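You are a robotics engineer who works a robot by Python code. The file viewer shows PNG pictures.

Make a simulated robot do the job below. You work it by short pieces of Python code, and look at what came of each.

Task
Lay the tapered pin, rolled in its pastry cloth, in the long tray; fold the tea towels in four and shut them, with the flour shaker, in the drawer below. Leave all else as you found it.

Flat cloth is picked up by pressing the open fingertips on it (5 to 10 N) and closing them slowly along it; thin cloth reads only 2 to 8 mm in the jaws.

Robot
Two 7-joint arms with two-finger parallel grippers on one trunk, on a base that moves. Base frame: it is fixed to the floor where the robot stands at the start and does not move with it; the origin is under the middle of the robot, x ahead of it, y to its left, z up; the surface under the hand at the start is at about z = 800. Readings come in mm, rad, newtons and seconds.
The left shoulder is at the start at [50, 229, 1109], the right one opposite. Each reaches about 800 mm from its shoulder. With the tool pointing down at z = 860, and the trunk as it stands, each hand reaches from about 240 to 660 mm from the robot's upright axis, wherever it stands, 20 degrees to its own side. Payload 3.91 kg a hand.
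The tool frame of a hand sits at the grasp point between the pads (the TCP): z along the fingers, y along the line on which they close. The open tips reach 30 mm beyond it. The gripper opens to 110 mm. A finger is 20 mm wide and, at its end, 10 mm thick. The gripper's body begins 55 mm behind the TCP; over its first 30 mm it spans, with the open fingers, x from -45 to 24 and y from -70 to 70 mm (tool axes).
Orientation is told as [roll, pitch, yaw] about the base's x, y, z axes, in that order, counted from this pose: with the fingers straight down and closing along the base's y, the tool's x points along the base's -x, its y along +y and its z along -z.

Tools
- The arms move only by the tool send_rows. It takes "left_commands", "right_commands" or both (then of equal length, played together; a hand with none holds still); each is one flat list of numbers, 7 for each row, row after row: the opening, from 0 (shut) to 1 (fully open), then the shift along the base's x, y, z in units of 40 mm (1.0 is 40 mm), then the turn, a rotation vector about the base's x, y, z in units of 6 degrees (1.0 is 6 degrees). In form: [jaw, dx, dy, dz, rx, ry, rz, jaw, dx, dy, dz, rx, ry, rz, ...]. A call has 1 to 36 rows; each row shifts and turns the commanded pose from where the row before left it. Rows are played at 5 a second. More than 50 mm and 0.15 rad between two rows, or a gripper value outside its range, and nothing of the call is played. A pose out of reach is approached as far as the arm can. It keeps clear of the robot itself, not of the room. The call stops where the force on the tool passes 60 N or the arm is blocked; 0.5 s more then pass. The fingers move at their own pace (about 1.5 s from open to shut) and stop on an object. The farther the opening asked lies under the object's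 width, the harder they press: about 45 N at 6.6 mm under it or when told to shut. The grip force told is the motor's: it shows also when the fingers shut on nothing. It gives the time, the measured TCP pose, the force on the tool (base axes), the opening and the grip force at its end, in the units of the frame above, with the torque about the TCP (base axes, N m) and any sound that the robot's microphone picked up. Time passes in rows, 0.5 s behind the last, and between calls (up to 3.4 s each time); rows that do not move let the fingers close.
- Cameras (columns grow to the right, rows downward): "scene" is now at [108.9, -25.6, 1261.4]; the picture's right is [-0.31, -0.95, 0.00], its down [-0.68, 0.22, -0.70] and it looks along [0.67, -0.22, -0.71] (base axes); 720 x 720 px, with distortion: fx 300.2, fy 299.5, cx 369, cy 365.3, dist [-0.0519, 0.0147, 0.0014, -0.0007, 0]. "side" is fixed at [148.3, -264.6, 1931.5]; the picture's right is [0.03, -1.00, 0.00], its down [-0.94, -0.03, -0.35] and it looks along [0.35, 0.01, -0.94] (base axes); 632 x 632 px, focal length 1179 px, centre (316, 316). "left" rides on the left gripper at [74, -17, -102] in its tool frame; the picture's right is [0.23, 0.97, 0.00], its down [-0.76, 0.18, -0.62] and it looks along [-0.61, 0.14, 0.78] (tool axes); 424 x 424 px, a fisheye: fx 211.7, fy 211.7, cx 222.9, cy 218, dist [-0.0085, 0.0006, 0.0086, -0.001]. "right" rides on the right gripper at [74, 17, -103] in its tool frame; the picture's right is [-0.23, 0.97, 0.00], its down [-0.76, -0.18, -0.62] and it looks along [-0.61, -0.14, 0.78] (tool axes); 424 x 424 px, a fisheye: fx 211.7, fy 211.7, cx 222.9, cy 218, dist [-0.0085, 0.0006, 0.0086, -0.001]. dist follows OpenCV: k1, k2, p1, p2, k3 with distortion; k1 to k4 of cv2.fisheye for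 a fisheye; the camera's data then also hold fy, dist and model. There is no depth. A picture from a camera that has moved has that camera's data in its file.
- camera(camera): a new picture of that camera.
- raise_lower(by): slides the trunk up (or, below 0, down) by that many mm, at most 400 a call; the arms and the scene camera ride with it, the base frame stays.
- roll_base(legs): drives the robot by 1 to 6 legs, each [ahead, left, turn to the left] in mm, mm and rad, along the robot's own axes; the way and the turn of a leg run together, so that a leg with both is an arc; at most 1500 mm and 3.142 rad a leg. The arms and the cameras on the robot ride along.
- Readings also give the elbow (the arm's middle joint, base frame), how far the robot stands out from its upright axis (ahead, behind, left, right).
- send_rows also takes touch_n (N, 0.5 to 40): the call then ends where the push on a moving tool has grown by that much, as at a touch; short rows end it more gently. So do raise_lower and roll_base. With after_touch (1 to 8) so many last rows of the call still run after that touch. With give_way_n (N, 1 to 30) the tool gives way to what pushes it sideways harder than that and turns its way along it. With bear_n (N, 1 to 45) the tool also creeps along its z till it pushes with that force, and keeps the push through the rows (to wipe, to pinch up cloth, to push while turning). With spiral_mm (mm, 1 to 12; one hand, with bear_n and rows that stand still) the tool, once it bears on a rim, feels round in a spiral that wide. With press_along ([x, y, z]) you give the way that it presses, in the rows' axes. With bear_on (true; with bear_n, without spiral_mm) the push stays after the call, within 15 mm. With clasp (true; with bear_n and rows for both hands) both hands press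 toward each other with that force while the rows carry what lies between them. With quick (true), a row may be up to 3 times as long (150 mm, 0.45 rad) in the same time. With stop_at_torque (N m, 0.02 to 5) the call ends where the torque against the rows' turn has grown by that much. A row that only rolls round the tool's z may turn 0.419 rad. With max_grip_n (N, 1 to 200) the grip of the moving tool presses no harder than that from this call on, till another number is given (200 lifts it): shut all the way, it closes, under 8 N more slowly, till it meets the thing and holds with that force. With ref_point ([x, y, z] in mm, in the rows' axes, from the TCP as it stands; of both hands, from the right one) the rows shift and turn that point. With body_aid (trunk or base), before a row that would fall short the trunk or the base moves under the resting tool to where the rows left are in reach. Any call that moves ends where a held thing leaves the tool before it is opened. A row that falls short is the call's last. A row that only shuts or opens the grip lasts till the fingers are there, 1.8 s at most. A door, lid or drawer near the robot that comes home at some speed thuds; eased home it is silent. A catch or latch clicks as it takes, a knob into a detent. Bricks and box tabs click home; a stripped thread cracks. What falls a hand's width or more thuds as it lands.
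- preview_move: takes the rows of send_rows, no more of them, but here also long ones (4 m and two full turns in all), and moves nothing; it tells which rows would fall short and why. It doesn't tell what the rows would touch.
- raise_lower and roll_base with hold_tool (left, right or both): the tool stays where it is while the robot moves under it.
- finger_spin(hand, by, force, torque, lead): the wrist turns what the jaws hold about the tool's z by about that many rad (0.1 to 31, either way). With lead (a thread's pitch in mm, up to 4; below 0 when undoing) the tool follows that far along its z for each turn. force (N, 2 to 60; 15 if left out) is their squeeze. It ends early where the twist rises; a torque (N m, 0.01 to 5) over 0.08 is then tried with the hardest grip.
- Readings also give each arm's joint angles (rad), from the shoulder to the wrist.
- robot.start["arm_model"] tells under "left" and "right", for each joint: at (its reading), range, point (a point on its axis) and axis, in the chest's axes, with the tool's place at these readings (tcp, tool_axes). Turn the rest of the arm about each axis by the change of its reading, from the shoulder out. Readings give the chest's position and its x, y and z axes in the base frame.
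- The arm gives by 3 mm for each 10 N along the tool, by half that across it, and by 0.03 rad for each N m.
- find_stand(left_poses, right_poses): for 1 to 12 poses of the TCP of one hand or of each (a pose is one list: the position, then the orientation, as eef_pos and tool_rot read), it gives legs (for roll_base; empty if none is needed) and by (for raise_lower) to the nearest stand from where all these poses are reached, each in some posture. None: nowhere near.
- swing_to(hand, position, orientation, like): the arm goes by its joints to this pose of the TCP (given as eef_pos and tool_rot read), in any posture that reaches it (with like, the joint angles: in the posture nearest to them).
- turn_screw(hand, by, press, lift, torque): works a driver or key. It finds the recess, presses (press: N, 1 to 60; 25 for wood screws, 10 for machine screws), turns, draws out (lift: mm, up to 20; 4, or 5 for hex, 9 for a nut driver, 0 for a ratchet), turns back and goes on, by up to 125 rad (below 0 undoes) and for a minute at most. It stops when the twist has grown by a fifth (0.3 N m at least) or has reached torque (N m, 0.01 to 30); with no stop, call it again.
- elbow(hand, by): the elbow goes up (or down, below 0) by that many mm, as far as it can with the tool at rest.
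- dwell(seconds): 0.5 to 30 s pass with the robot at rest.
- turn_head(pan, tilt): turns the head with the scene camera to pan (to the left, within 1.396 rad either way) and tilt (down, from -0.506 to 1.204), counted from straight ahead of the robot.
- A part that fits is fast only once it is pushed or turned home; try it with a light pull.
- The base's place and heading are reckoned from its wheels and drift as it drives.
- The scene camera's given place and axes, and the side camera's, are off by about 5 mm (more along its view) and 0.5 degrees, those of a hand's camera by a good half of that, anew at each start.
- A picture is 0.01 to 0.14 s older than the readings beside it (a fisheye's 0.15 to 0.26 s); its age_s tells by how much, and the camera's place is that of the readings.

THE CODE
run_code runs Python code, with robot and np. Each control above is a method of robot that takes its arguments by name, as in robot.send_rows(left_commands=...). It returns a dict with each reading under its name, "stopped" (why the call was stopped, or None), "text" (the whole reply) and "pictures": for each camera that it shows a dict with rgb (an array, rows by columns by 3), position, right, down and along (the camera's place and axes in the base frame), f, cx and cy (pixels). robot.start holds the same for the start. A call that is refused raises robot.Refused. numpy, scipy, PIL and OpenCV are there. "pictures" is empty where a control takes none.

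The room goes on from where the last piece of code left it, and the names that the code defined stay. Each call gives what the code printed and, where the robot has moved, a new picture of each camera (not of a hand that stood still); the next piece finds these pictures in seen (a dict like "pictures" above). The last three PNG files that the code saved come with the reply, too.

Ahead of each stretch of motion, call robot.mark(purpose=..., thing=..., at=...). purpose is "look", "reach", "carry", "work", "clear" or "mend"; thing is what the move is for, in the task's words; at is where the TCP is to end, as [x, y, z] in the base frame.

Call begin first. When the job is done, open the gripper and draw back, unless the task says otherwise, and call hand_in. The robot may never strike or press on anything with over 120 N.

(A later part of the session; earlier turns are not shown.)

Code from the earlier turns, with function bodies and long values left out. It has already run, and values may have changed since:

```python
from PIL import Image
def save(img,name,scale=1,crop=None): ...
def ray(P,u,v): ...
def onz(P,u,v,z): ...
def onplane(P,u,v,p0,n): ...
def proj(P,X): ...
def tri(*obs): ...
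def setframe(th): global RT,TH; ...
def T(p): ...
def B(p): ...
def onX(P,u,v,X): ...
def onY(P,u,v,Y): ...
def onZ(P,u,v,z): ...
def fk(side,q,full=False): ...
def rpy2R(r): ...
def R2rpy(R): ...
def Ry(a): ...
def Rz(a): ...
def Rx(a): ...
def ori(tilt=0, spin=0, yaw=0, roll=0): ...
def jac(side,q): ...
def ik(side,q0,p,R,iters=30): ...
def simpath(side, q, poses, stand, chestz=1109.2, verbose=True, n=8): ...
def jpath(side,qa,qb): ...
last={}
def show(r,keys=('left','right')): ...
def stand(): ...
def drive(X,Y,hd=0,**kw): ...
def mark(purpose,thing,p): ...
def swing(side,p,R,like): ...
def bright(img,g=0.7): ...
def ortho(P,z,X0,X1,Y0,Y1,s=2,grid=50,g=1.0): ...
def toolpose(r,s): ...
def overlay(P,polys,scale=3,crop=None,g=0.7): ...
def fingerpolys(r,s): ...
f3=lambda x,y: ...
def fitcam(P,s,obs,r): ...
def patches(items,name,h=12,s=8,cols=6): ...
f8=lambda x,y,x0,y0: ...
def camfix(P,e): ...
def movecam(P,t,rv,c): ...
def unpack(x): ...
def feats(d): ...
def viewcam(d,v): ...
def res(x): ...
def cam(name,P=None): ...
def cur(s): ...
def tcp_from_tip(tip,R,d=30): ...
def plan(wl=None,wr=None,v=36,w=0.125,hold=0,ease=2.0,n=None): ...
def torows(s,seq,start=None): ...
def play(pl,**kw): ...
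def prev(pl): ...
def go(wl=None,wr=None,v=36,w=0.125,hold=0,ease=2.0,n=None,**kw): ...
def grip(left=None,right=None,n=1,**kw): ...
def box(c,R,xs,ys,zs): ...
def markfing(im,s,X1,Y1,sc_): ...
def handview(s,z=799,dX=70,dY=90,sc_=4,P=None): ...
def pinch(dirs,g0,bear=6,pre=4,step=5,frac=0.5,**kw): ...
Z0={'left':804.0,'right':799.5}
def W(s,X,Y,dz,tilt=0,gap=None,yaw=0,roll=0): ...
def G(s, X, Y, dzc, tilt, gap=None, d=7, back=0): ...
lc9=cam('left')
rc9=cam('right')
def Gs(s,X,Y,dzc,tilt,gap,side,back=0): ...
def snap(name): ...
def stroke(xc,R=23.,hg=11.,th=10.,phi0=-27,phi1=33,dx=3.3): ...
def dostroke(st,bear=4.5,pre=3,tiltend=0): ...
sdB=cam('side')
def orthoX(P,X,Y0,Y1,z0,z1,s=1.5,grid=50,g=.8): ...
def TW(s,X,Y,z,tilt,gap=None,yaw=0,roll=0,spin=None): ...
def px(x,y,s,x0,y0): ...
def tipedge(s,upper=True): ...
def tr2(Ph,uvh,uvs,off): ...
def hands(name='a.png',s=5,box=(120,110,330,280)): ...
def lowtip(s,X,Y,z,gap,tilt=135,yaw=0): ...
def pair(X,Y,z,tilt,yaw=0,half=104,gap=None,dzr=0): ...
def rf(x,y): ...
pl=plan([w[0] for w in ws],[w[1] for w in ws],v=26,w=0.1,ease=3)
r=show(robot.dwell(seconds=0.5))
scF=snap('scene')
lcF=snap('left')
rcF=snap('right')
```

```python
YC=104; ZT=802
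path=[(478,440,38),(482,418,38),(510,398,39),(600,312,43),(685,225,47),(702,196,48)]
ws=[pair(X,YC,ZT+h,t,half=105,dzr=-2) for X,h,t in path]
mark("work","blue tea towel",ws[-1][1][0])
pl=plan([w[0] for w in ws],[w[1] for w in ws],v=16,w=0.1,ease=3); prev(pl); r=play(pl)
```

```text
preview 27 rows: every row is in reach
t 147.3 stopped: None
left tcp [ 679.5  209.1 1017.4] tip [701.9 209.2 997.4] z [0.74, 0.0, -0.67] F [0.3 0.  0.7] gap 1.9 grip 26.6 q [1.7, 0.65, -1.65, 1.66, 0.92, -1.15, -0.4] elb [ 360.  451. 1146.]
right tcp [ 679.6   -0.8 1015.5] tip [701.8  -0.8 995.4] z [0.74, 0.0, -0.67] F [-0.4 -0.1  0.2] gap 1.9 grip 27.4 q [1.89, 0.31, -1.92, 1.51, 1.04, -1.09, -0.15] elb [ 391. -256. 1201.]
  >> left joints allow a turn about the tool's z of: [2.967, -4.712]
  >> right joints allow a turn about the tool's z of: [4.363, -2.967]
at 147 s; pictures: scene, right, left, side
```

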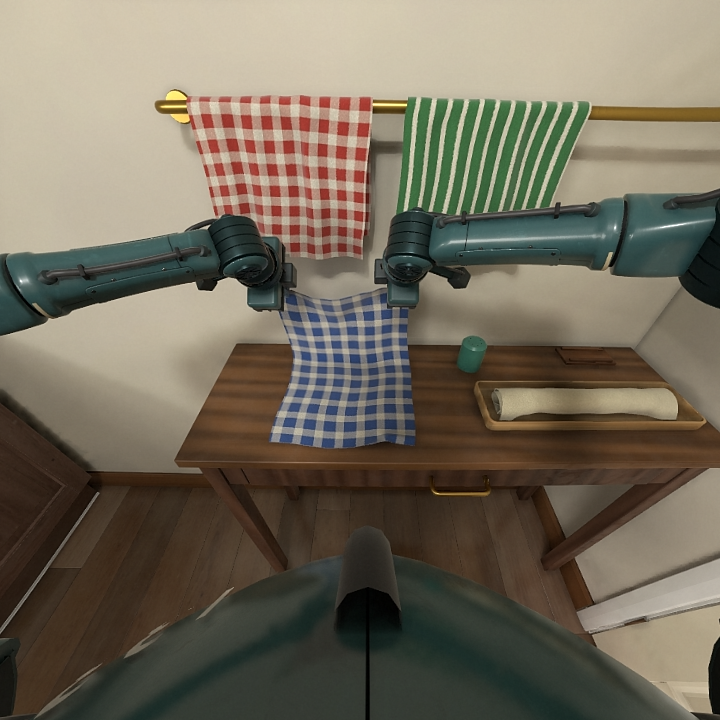

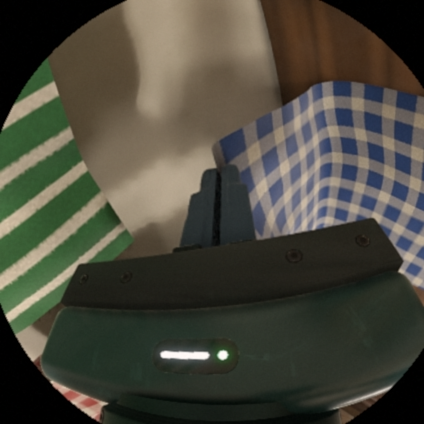

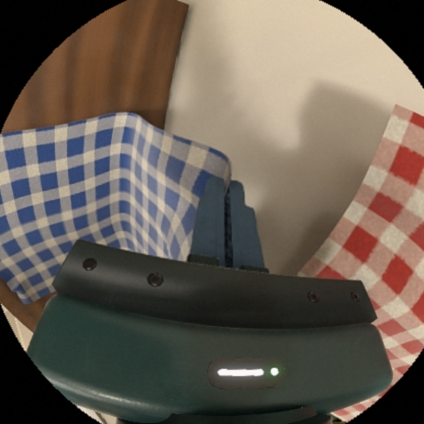

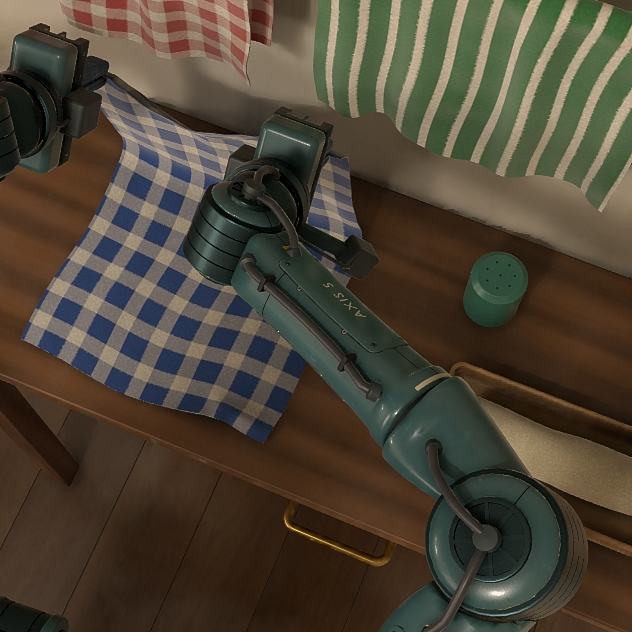

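```python
sdG=cam('side'); scG=cam('scene'); lcG=cam('left'); rcG=cam('right')
Image.fromarray(np.hstack([ortho(sdG,804,430,760,-90,290,2.2,grid=20,g=.9),ortho(scG,804,430,760,-90,290,2.2,grid=20,g=.9)])).save('a.png')
Image.fromarray(np.hstack([ortho(lcG,804,430,760,-90,290,2.2,grid=20,g=.9),ortho(rcG,800,430,760,-90,290,2.2,grid=20,g=.9)])).save('b.png')
```

```text
at 147 s; pictures: a.png, b.png
```

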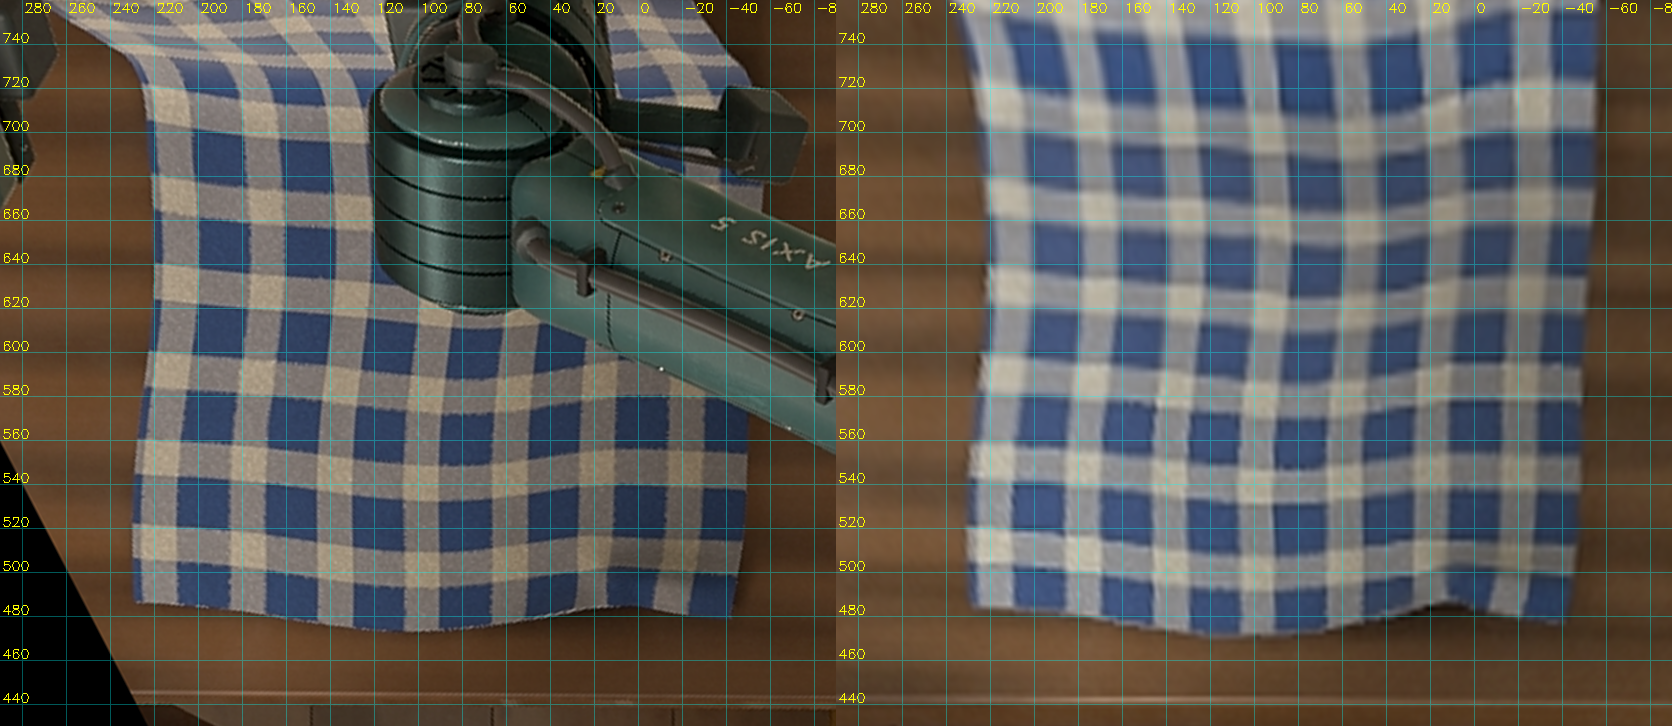

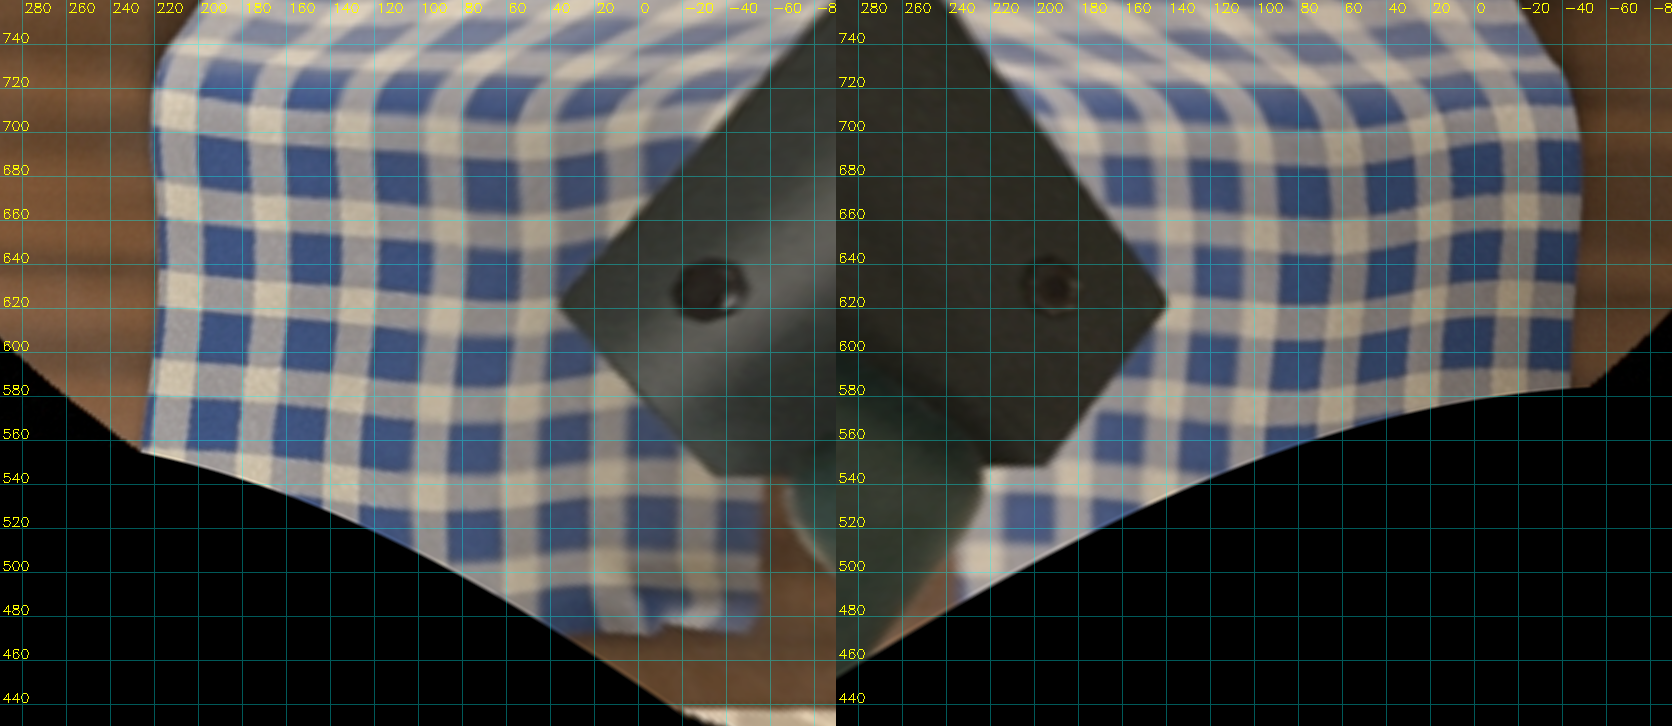

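```python
def fold1(endL,endR,t_end=50,hend=13):
    pl_,Rl=cur('left'); pr_,Rr=cur('right'); tl=pl_+30*Rl[:,2]; tr_=pr_+30*Rr[:,2]; out=[]
    for s,t0,e in(('left',tl,endL),('right',tr_,endR)):
        w=[]
        for dx,h,f in((180,186,.1),(140,155,.3),(90,108,.55),(40,58,.85),(11,26,1),(0,hend,1)):
            w.append(W(s,e[0]+dx,t0[1]+(e[1]-t0[1])*f,h,t_end))
        out.append(w)
    return out
wl,wr=fold1((504,203),(493.5,-8))
mark("work","blue tea towel",wr[-1][0])
pl=plan(wl,wr,v=15,ease=3); prev(pl); r=play(pl)
```

```text
preview 22 rows: every row is in reach
t 152.8 stopped: None
left tcp [480.6 202.8 837.2] tip [503.6 202.9 817.9] z [0.77, 0.0, -0.64] F [0.6 0.  0.5] gap 1.9 grip 26.8 q [1.32, 0.81, -1.93, 2.29, 0.18, -1.41, 0.23] elb [ 323.  488. 1050.]
right tcp [470.1  -7.3 831.8] tip [493.1  -7.3 812.5] z [0.77, -0.0, -0.64] F [0.1 0.1 0.2] gap 1.9 grip 27.7 q [1.58, 0.3, -2.18, 2.16, 0.41, -1.51, 0.61] elb [ 404. -256. 1103.]
  >> left joints allow a turn about the tool's z of: [3.84, -4.189]
  >> right joints allow a turn about the tool's z of: [3.84, -4.014]
at 153 s; pictures: scene, right, left, side
```

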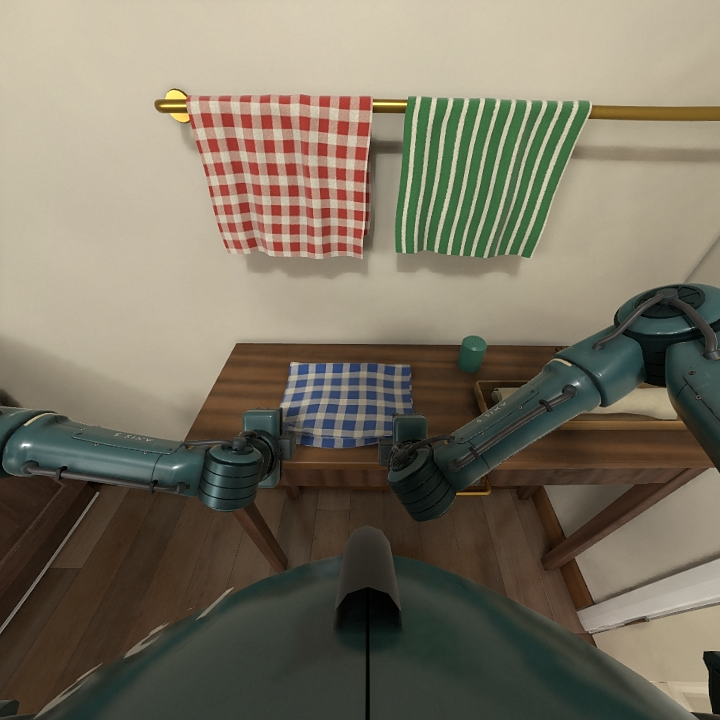

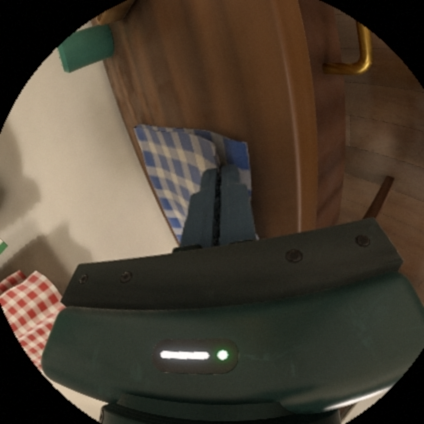

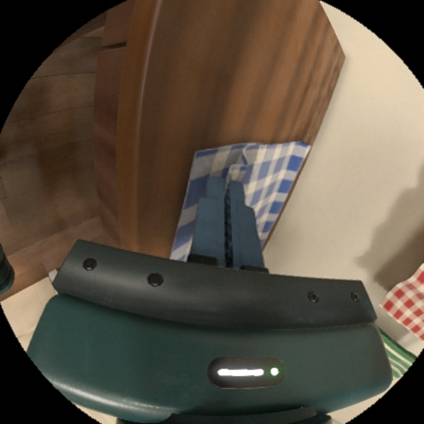

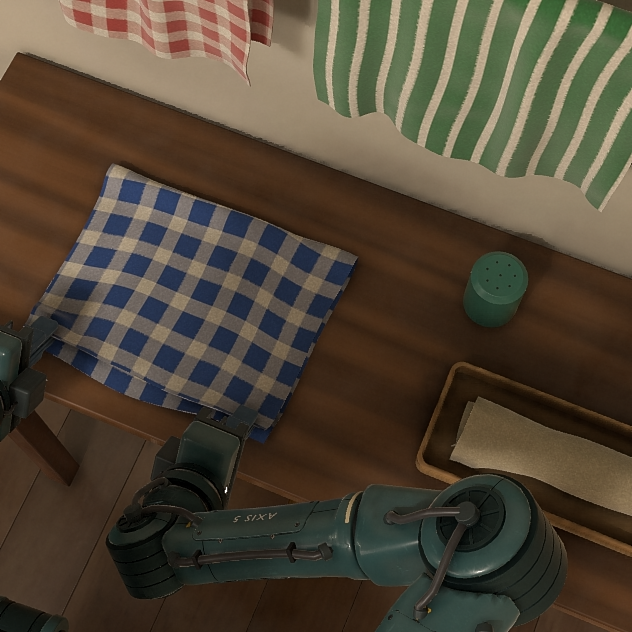

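```python
def top(name='a.png',z=806,X=(430,740),Y=(-100,290),s=3,P=None): Image.fromarray(ortho(P or cam('side'),z,X[0],X[1],Y[0],Y[1],s,grid=20,g=.85)).save(name)
top(); hands('b.png',s=4.5,box=(120,100,330,270))
```

```text
at 153 s; pictures: a.png, b.png
```

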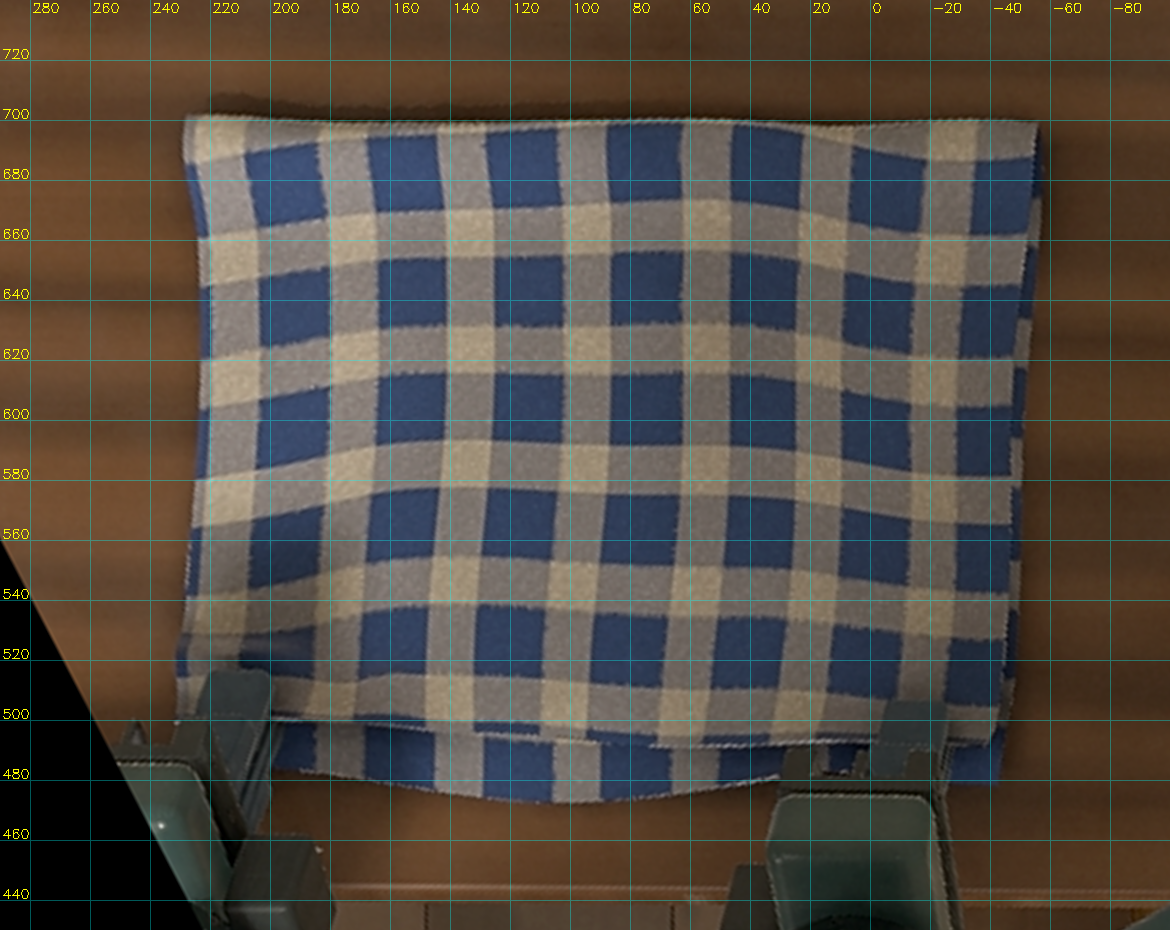

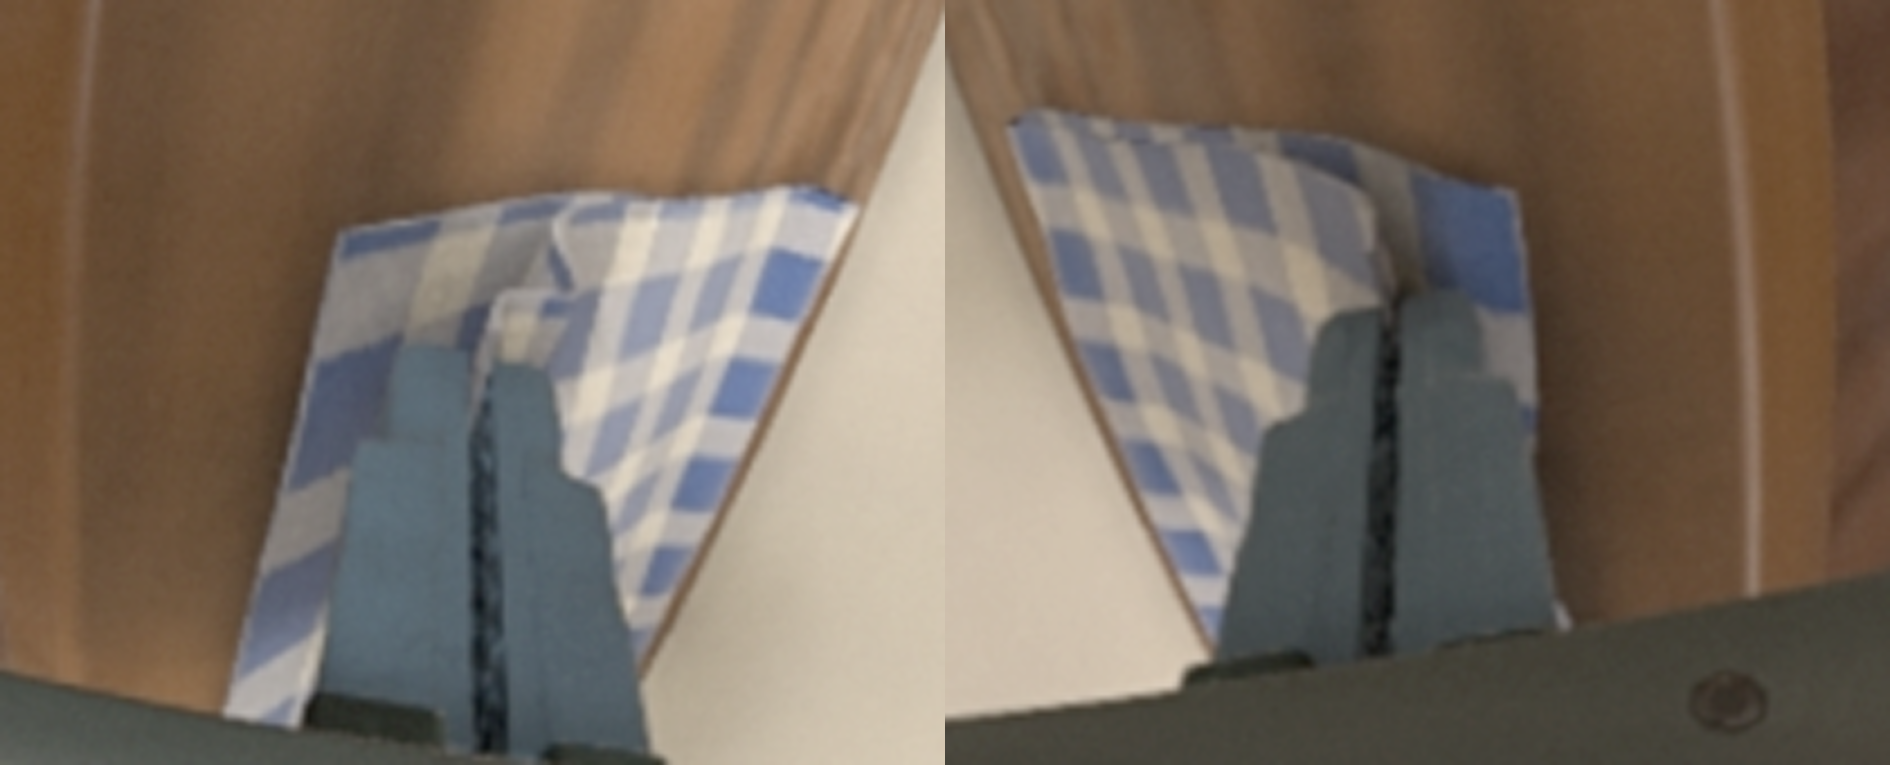

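```python
def release1():
    out=[]
    for s in('left','right'):
        p,R=cur(s); up=np.array([-R[2,2],0,R[0,2]]); up=up*np.sign(up[2])
        out.append([(p+np.array([-3,0,0]),R,0),(p+np.array([-3,0,0])+9*up,R,20)])
    r=go(out[0],out[1],n=3,ease=.1,hold=1)
    out=[]
    for s in('left','right'):
        p,R=cur(s); out.append([(p+np.array([-24,0,10]),R,24),(p+np.array([-42,0,45]),R,40)])
    return go(out[0],out[1],v=14,ease=1.5)
mark("clear","blue tea towel",[430,-7,885])
r=release1()
top(P=snap('side'))
save(bright(lc9['rgb']),'b.png',4,(0,40,230,260)); save(bright(rc9['rgb']),'c.png',4,(230,20,424,240))
```

```text
t 153.8 stopped: None
left tcp [483.4 202.3 844.1] tip [506.5 202.4 824.8] z [0.77, 0.0, -0.64] F [ 0.8 -0.   0.5] gap 20.0 grip 0.1 q [1.33, 0.81, -1.92, 2.29, 0.2, -1.41, 0.21] elb [ 323.  489. 1053.]
right tcp [473.   -7.7 839.4] tip [496.1  -7.6 820.2] z [0.77, 0.0, -0.64] F [-0.1  0.1 -0.1] gap 20.0 grip 0.0 q [1.59, 0.31, -2.17, 2.17, 0.43, -1.51, 0.6] elb [ 403. -259. 1109.]
  >> left joints allow a turn about the tool's z of: [3.665, -4.363]
  >> right joints allow a turn about the tool's z of: [3.84, -4.014]
t 155.6 stopped: None
left tcp [441.8 203.3 889. ] tip [464.8 203.4 869.7] z [0.77, 0.0, -0.64] F [0.7 0.1 0.6] gap 40.0 grip 0.0 q [1.37, 0.85, -1.87, 2.5, 0.27, -1.58, 0.2] elb [ 317.  498. 1065.]
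right tcp [430.7  -8.1 884.5] tip [453.8  -8.1 865.2] z [0.77, -0.0, -0.64] F [0.  0.2 0. ] gap 40.0 grip 0.1 q [1.65, 0.3, -2.08, 2.35, 0.53, -1.67, 0.63] elb [ 403. -256. 1128.]
  >> left joints allow a turn about the tool's z of: [3.84, -4.189]
  >> right joints allow a turn about the tool's z of: [3.84, -2.618]
at 156 s; pictures: scene, right, left, side, a.png, b.png, c.png
```

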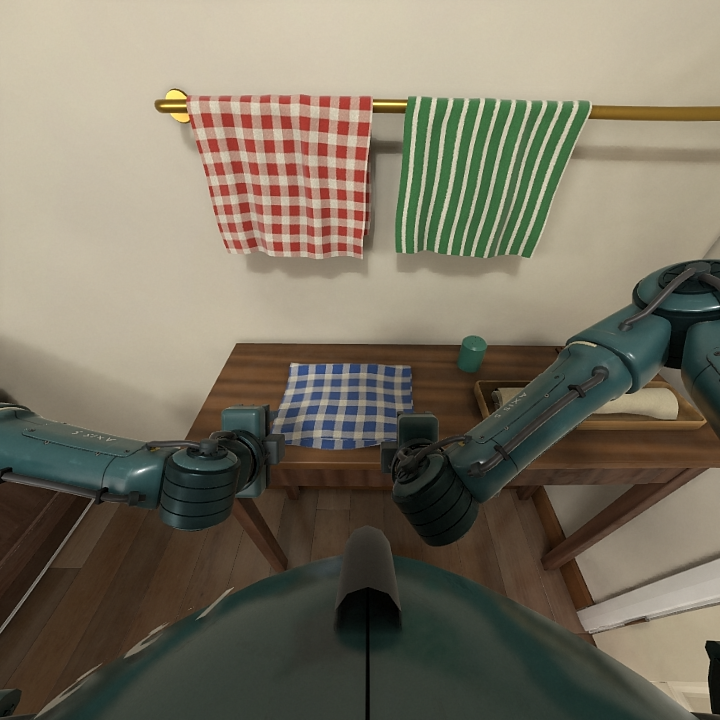

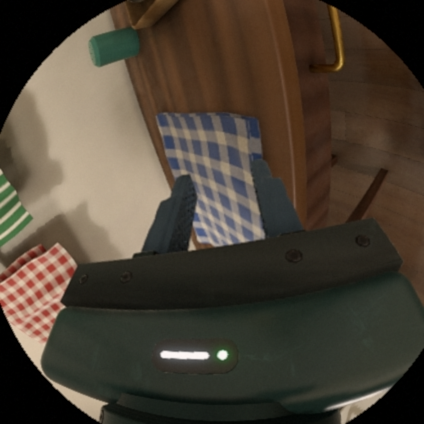

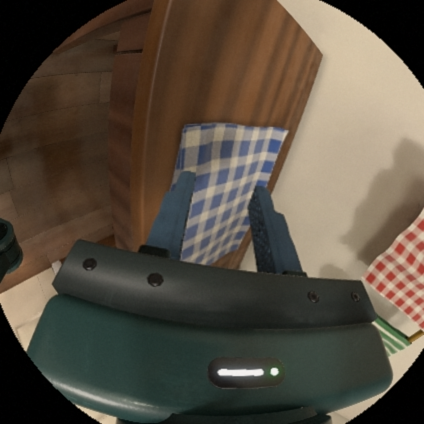

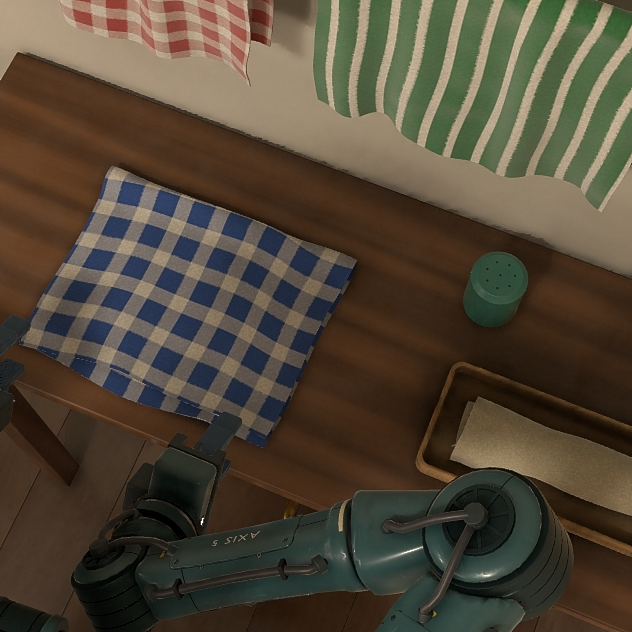

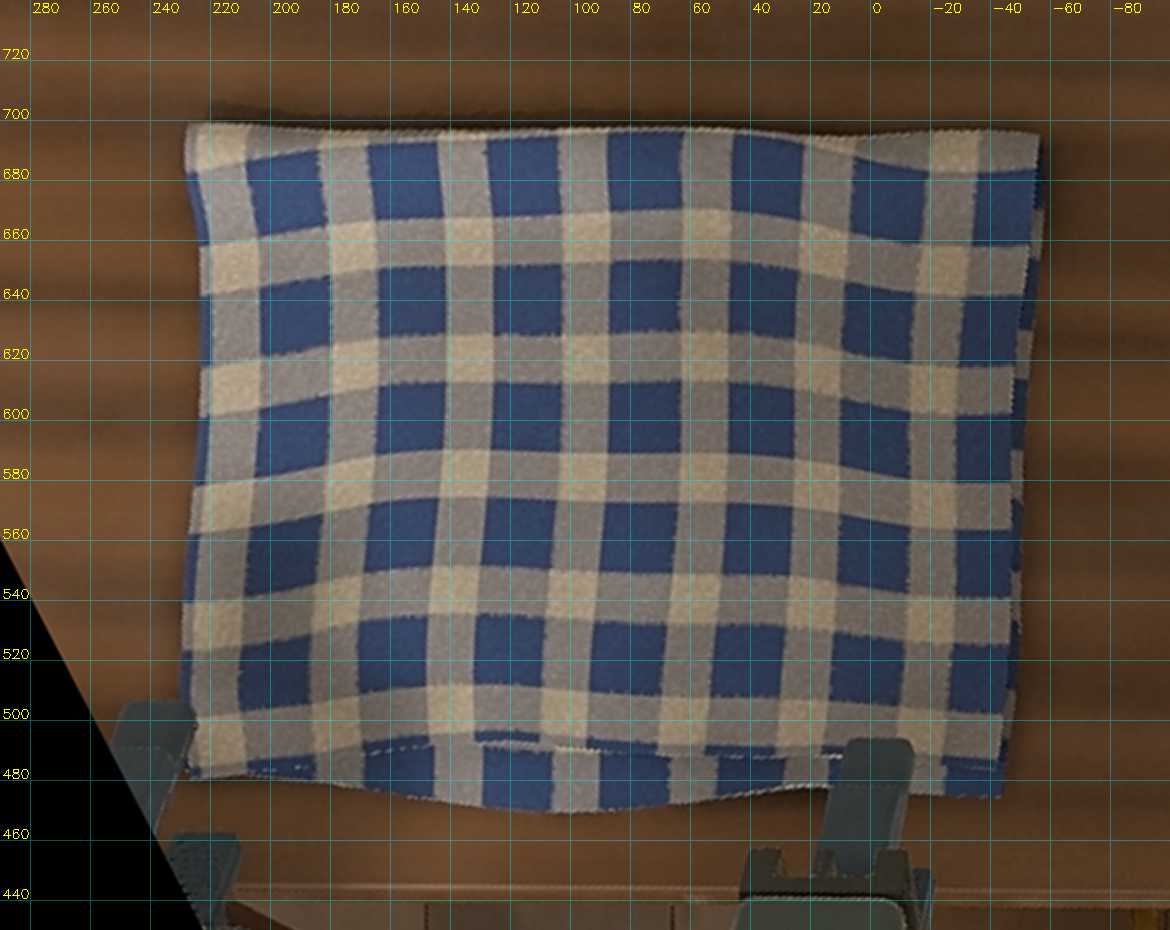

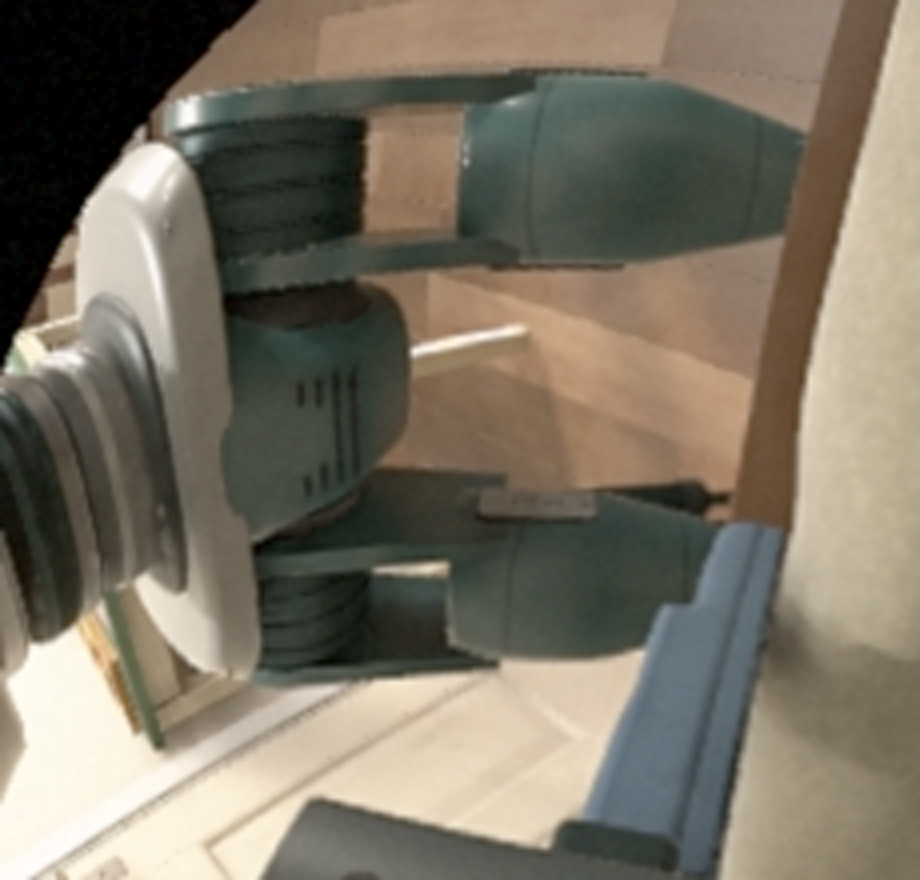

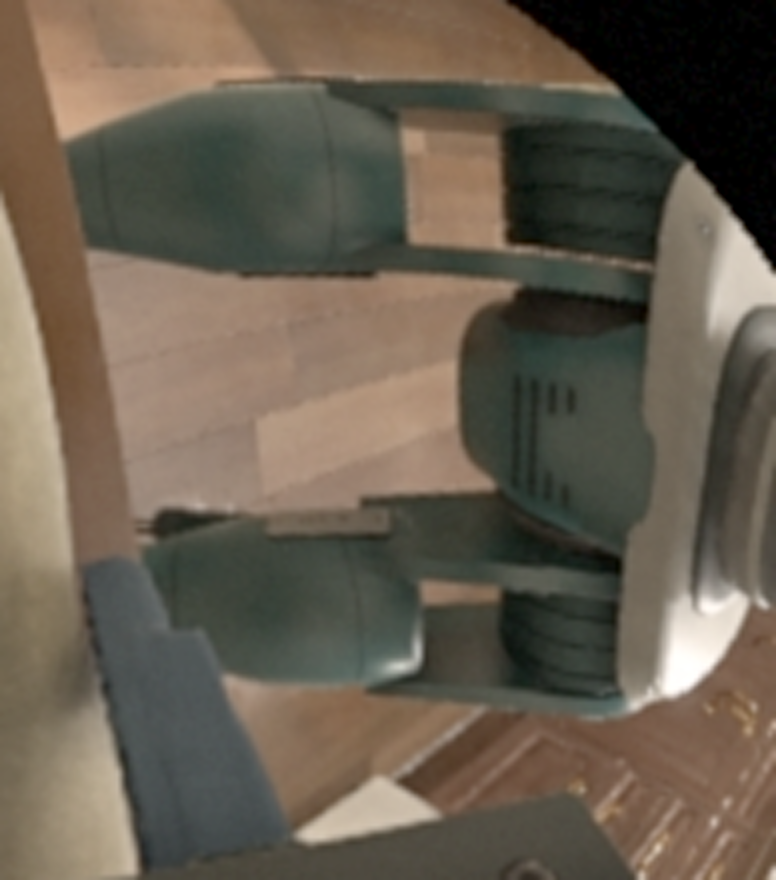

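```python
l4=lambda x,y:px(x,y,4,0,40); r4=lambda x,y:px(x,y,4,230,20)
for n,a,b in (('vent L',l4(301,392),r4(565,500)),('vent R',l4(308,487),r4(571,400)),('notch L',l4(228,425),r4(635,535)),('notch R',l4(243,515),r4(648,428)),('plate screw L',l4(168,226),r4(655,700)),('R thigh label',l4(480,505),r4(375,273)),('L thigh seam',l4(527,190),r4(359,630)),('L thigh top',l4(463,190),r4(420,635))):
    X,e=tri((lc9,*a),(rc9,*b)); print(n,T(X)-[144.8,21.4,0],e)
# drawer front and handle
scH=cam('scene'); rcH=cam('right'); lcH=cam('left')
print('handle L corner',T(tri((scH,433,492),(sdB,289,525))[0]),'R corner',T(tri((scH,490,492.5),(sdB,383,563))[0]))
print('handle post by right cam',T(tri((scH,434,478),(rcH,313,68))[0]),T(tri((scH,433,492),(rcH,340,66))[0]))
save(bright(scH['rgb']),'a.png',4,(400,450,720,520)); save(bright(scF['rgb']),'b.png',2.5,(160,440,720,520))
```

```text
vent L [ -1.3  23.5 771.6] [1.2, 1.2]
vent R [ -1.1 -28.9 771.8] [1.8, 1.8]
notch L [ 11.6  23.4 817.2] [1.5, 1.5]
notch R [  4.6 -27.1 814.4] [0.8, 0.8]
plate screw L [-12.6 117.1 836. ] [2.0, 2.0]
R thigh label [  1.9 -79.2 656.8] [1.8, 1.8]
L thigh seam [ 49.8 119.2 672.1] [0.8, 0.8]
L thigh top [ 30.1 119.  700.1] [1.6, 1.6]
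handle L corner [432.3 -85.8 705.1] R corner [ 428.9 -192.9  712.9]
handle post by right cam [426.3 -73.8 775.7] [414.9 -75.  745.5]
at 156 s; pictures: a.png, b.png
```

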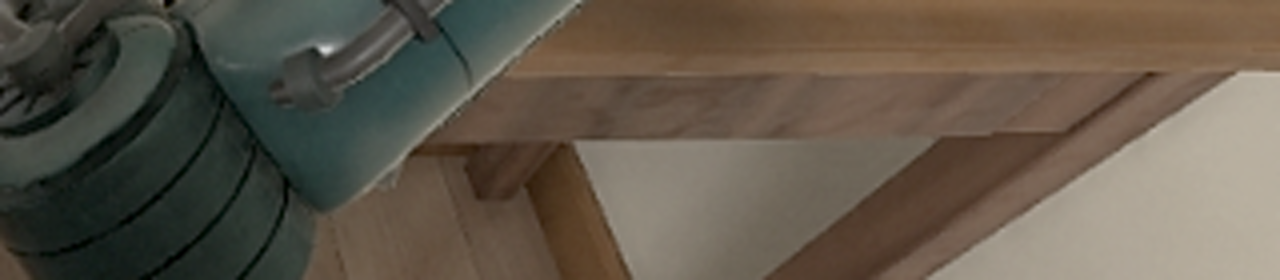

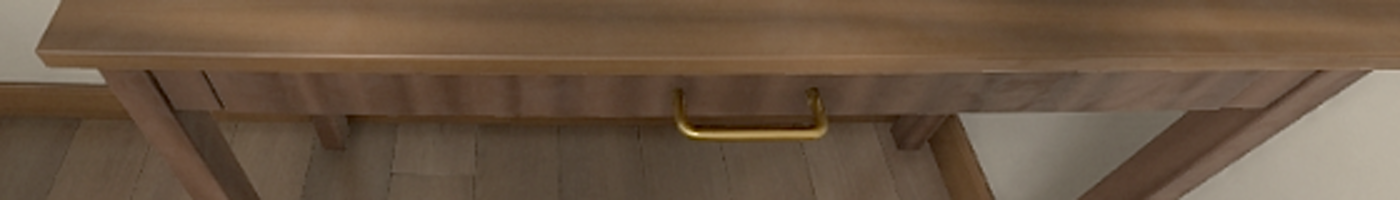

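```python
def W2(s,X,Y,dz,gap=None,tilt=12,roll=0,yaw=0):
    R=ori(tilt,0,yaw,roll); return (tcp_from_tip([X,Y,Z0[s]+dz],R),R,gap)
mark("reach","blue tea towel",[497,-22,858])
r=show(drive(105,50,0)); print(stand())
wl=[TW('left',600,150,900,32,36,spin=-55),TW('left',672,20,880,16,36,spin=-8),W2('left',676,-41,26,36)]
wr=[TW('right',505,-20,880,35,36,spin=62),TW('right',500,-25,865,18,36,spin=12),W2('right',502,-24,26,36)]
pl=plan(wl,wr,v=30,w=0.12,ease=2.5); prev(pl)
qL=np.array(last['left_joint angles']); qR=np.array(last['right_joint angles']); cz=last['chest position'][2]
simpath('left',qL,[(p,R) for p,R,g in wl+[W2('left',676,90,100),W2('left',676,195,11,roll=-12)]],stand(),cz); simpath('right',qR,[(p,R) for p,R,g in wr+[W2('right',502,95,100),W2('right',502,200,11,roll=-12)]],stand(),cz)
print(ori(12,0,0,-12)[:,2])
```

```text
t 156.4 stopped: None
left tcp [500.8 205.3 887.3] tip [523.7 205.5 868. ] z [0.76, 0.01, -0.64] F [ 1.  -0.2  0.4] gap 40.0 grip 0.1 q [1.37, 0.85, -1.87, 2.5, 0.27, -1.58, 0.2] elb [ 373.  499. 1065.]
right tcp [490.5  -6.1 882.9] tip [513.4  -6.  863.6] z [0.76, 0.0, -0.64] F [0.6 0.4 0. ] gap 40.0 grip 0.1 q [1.65, 0.3, -2.08, 2.35, 0.53, -1.67, 0.63] elb [ 462. -254. 1128.]
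(np.float64(109.80206234687404), np.float64(48.1872089290632), np.float64(0.18918139090810587))
preview 19 rows: every row is in reach
[584. 150. 925.] q [1.42, 0.63, -1.49, 2.06, 0.9, -1.53, 0.46] err 0.0 jump 0.10 elbow [ 419.  443. 1074.] wrist [ 484.  150. 1087.]
[664.  20. 909.] q [1.39, 0.07, -1.37, 1.23, 1.08, -1.57, 0.97] err 0.0 jump 0.12 elbow [ 465.  281. 1061.] wrist [ 611.   20. 1091.]
[670. -41. 859.] q [1.35, -0.18, -1.41, 0.85, 1.1, -1.46, 1.02] err 0.0 jump 0.06 elbow [ 454.  203. 1050.] wrist [ 630.  -41. 1045.]
[670.  90. 933.] q [1.45, 0.25, -1.36, 1.32, 1.23, -1.6, 1.02] err 0.0 jump 0.09 elbow [ 462.  336. 1080.] wrist [ 630.   90. 1119.]
[670. 201. 844.] q [1.23, 0.62, -1.33, 1.46, 1.28, -1.28, 0.83] err 0.0 jump 0.05 elbow [ 408.  443. 1029.] wrist [ 630.  240. 1025.]
[488. -20. 905.] q [1.62, 0.48, -1.83, 2.34, 0.86, -1.57, 0.84] err 0.0 jump 0.04 elbow [ 444. -307. 1122.] wrist [ 379.  -20. 1060.]
[491. -25. 894.] q [1.49, 0.55, -1.63, 2.19, 1.14, -1.55, 1.45] err 0.0 jump 0.08 elbow [ 435. -325. 1090.] wrist [ 432.  -25. 1074.]
[496. -24. 855.] q [1.42, 0.54, -1.66, 2.08, 1.16, -1.49, 1.58] err 0.0 jump 0.02 elbow [ 434. -322. 1070.] wrist [ 456.  -24. 1041.]
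[496.  95. 929.] q [1.57, 0.15, -1.57, 1.83, 1.37, -1.6, 1.68] err 0.0 jump 0.05 elbow [ 470. -205. 1114.] wrist [ 456.   95. 1115.]
[496. 206. 839.] q [1.46, -0.37, -1.77, 1.2, 1.32, -1.59, 1.58] err 0.0 jump 0.10 elbow [ 440.  -50. 1078.] wrist [ 456.  245. 1021.]
[ 0.2 -0.2 -1. ]
at 156 s; pictures: scene, right, left, side
```

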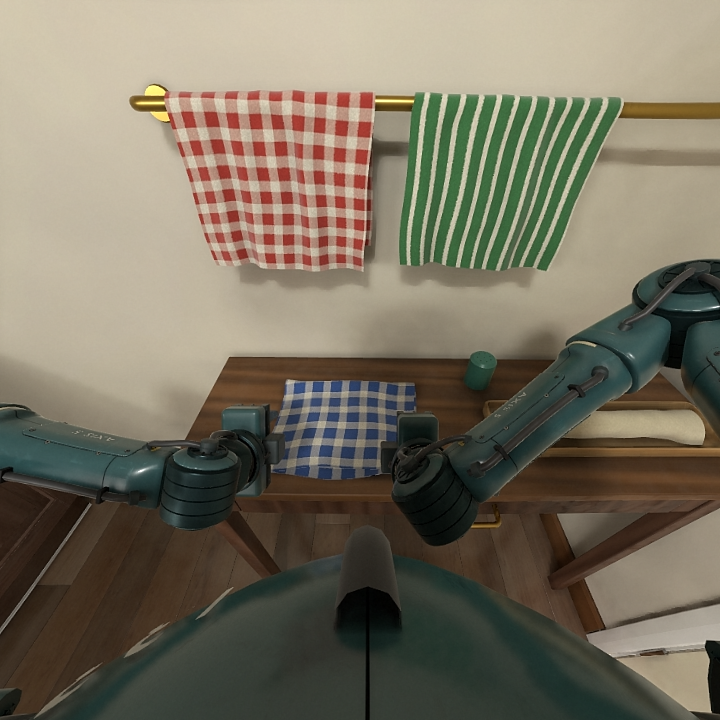

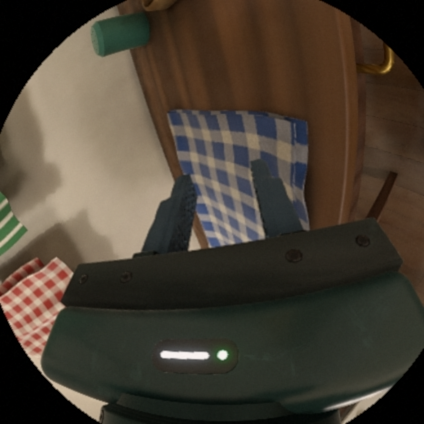

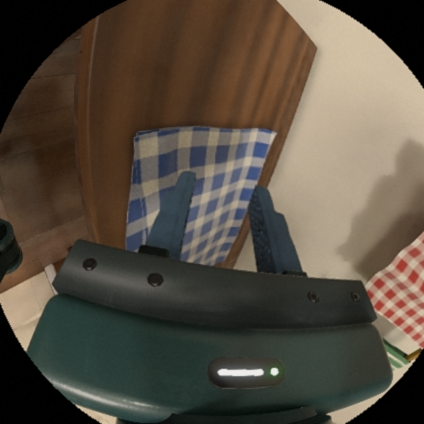

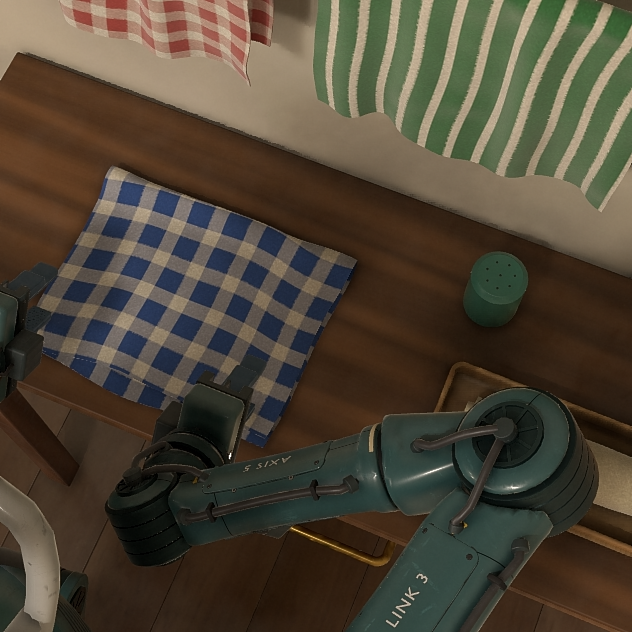

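```python
r=play(pl)
snap('left'); snap('right')
Image.fromarray(np.hstack([handview('left',804),handview('right',799.5)])).save('a.png')
```

```text
t 160.7 stopped: None
left tcp [667.  -41.8 860.2] tip [673.3 -41.6 830.9] z [0.21, 0.01, -0.98] F [0.5 0.1 0.4] gap 35.9 grip 0.1 q [1.31, -0.19, -1.32, 0.85, 1.0, -1.51, 1.01] elb [ 450.  201. 1040.]
right tcp [493.8 -24.  855.7] tip [500.1 -24.1 826.4] z [0.21, -0.0, -0.98] F [-0.1  0.2  0.3] gap 35.9 grip 0.0 q [1.34, 0.55, -1.58, 2.09, 1.12, -1.56, 1.55] elb [ 429. -323. 1050.]
  >> left joints allow a turn about the tool's z of: [4.014, -2.094]
  >> right joints allow a turn about the tool's z of: [1.745, -4.712]
at 161 s; pictures: scene, right, left, side, a.png
```

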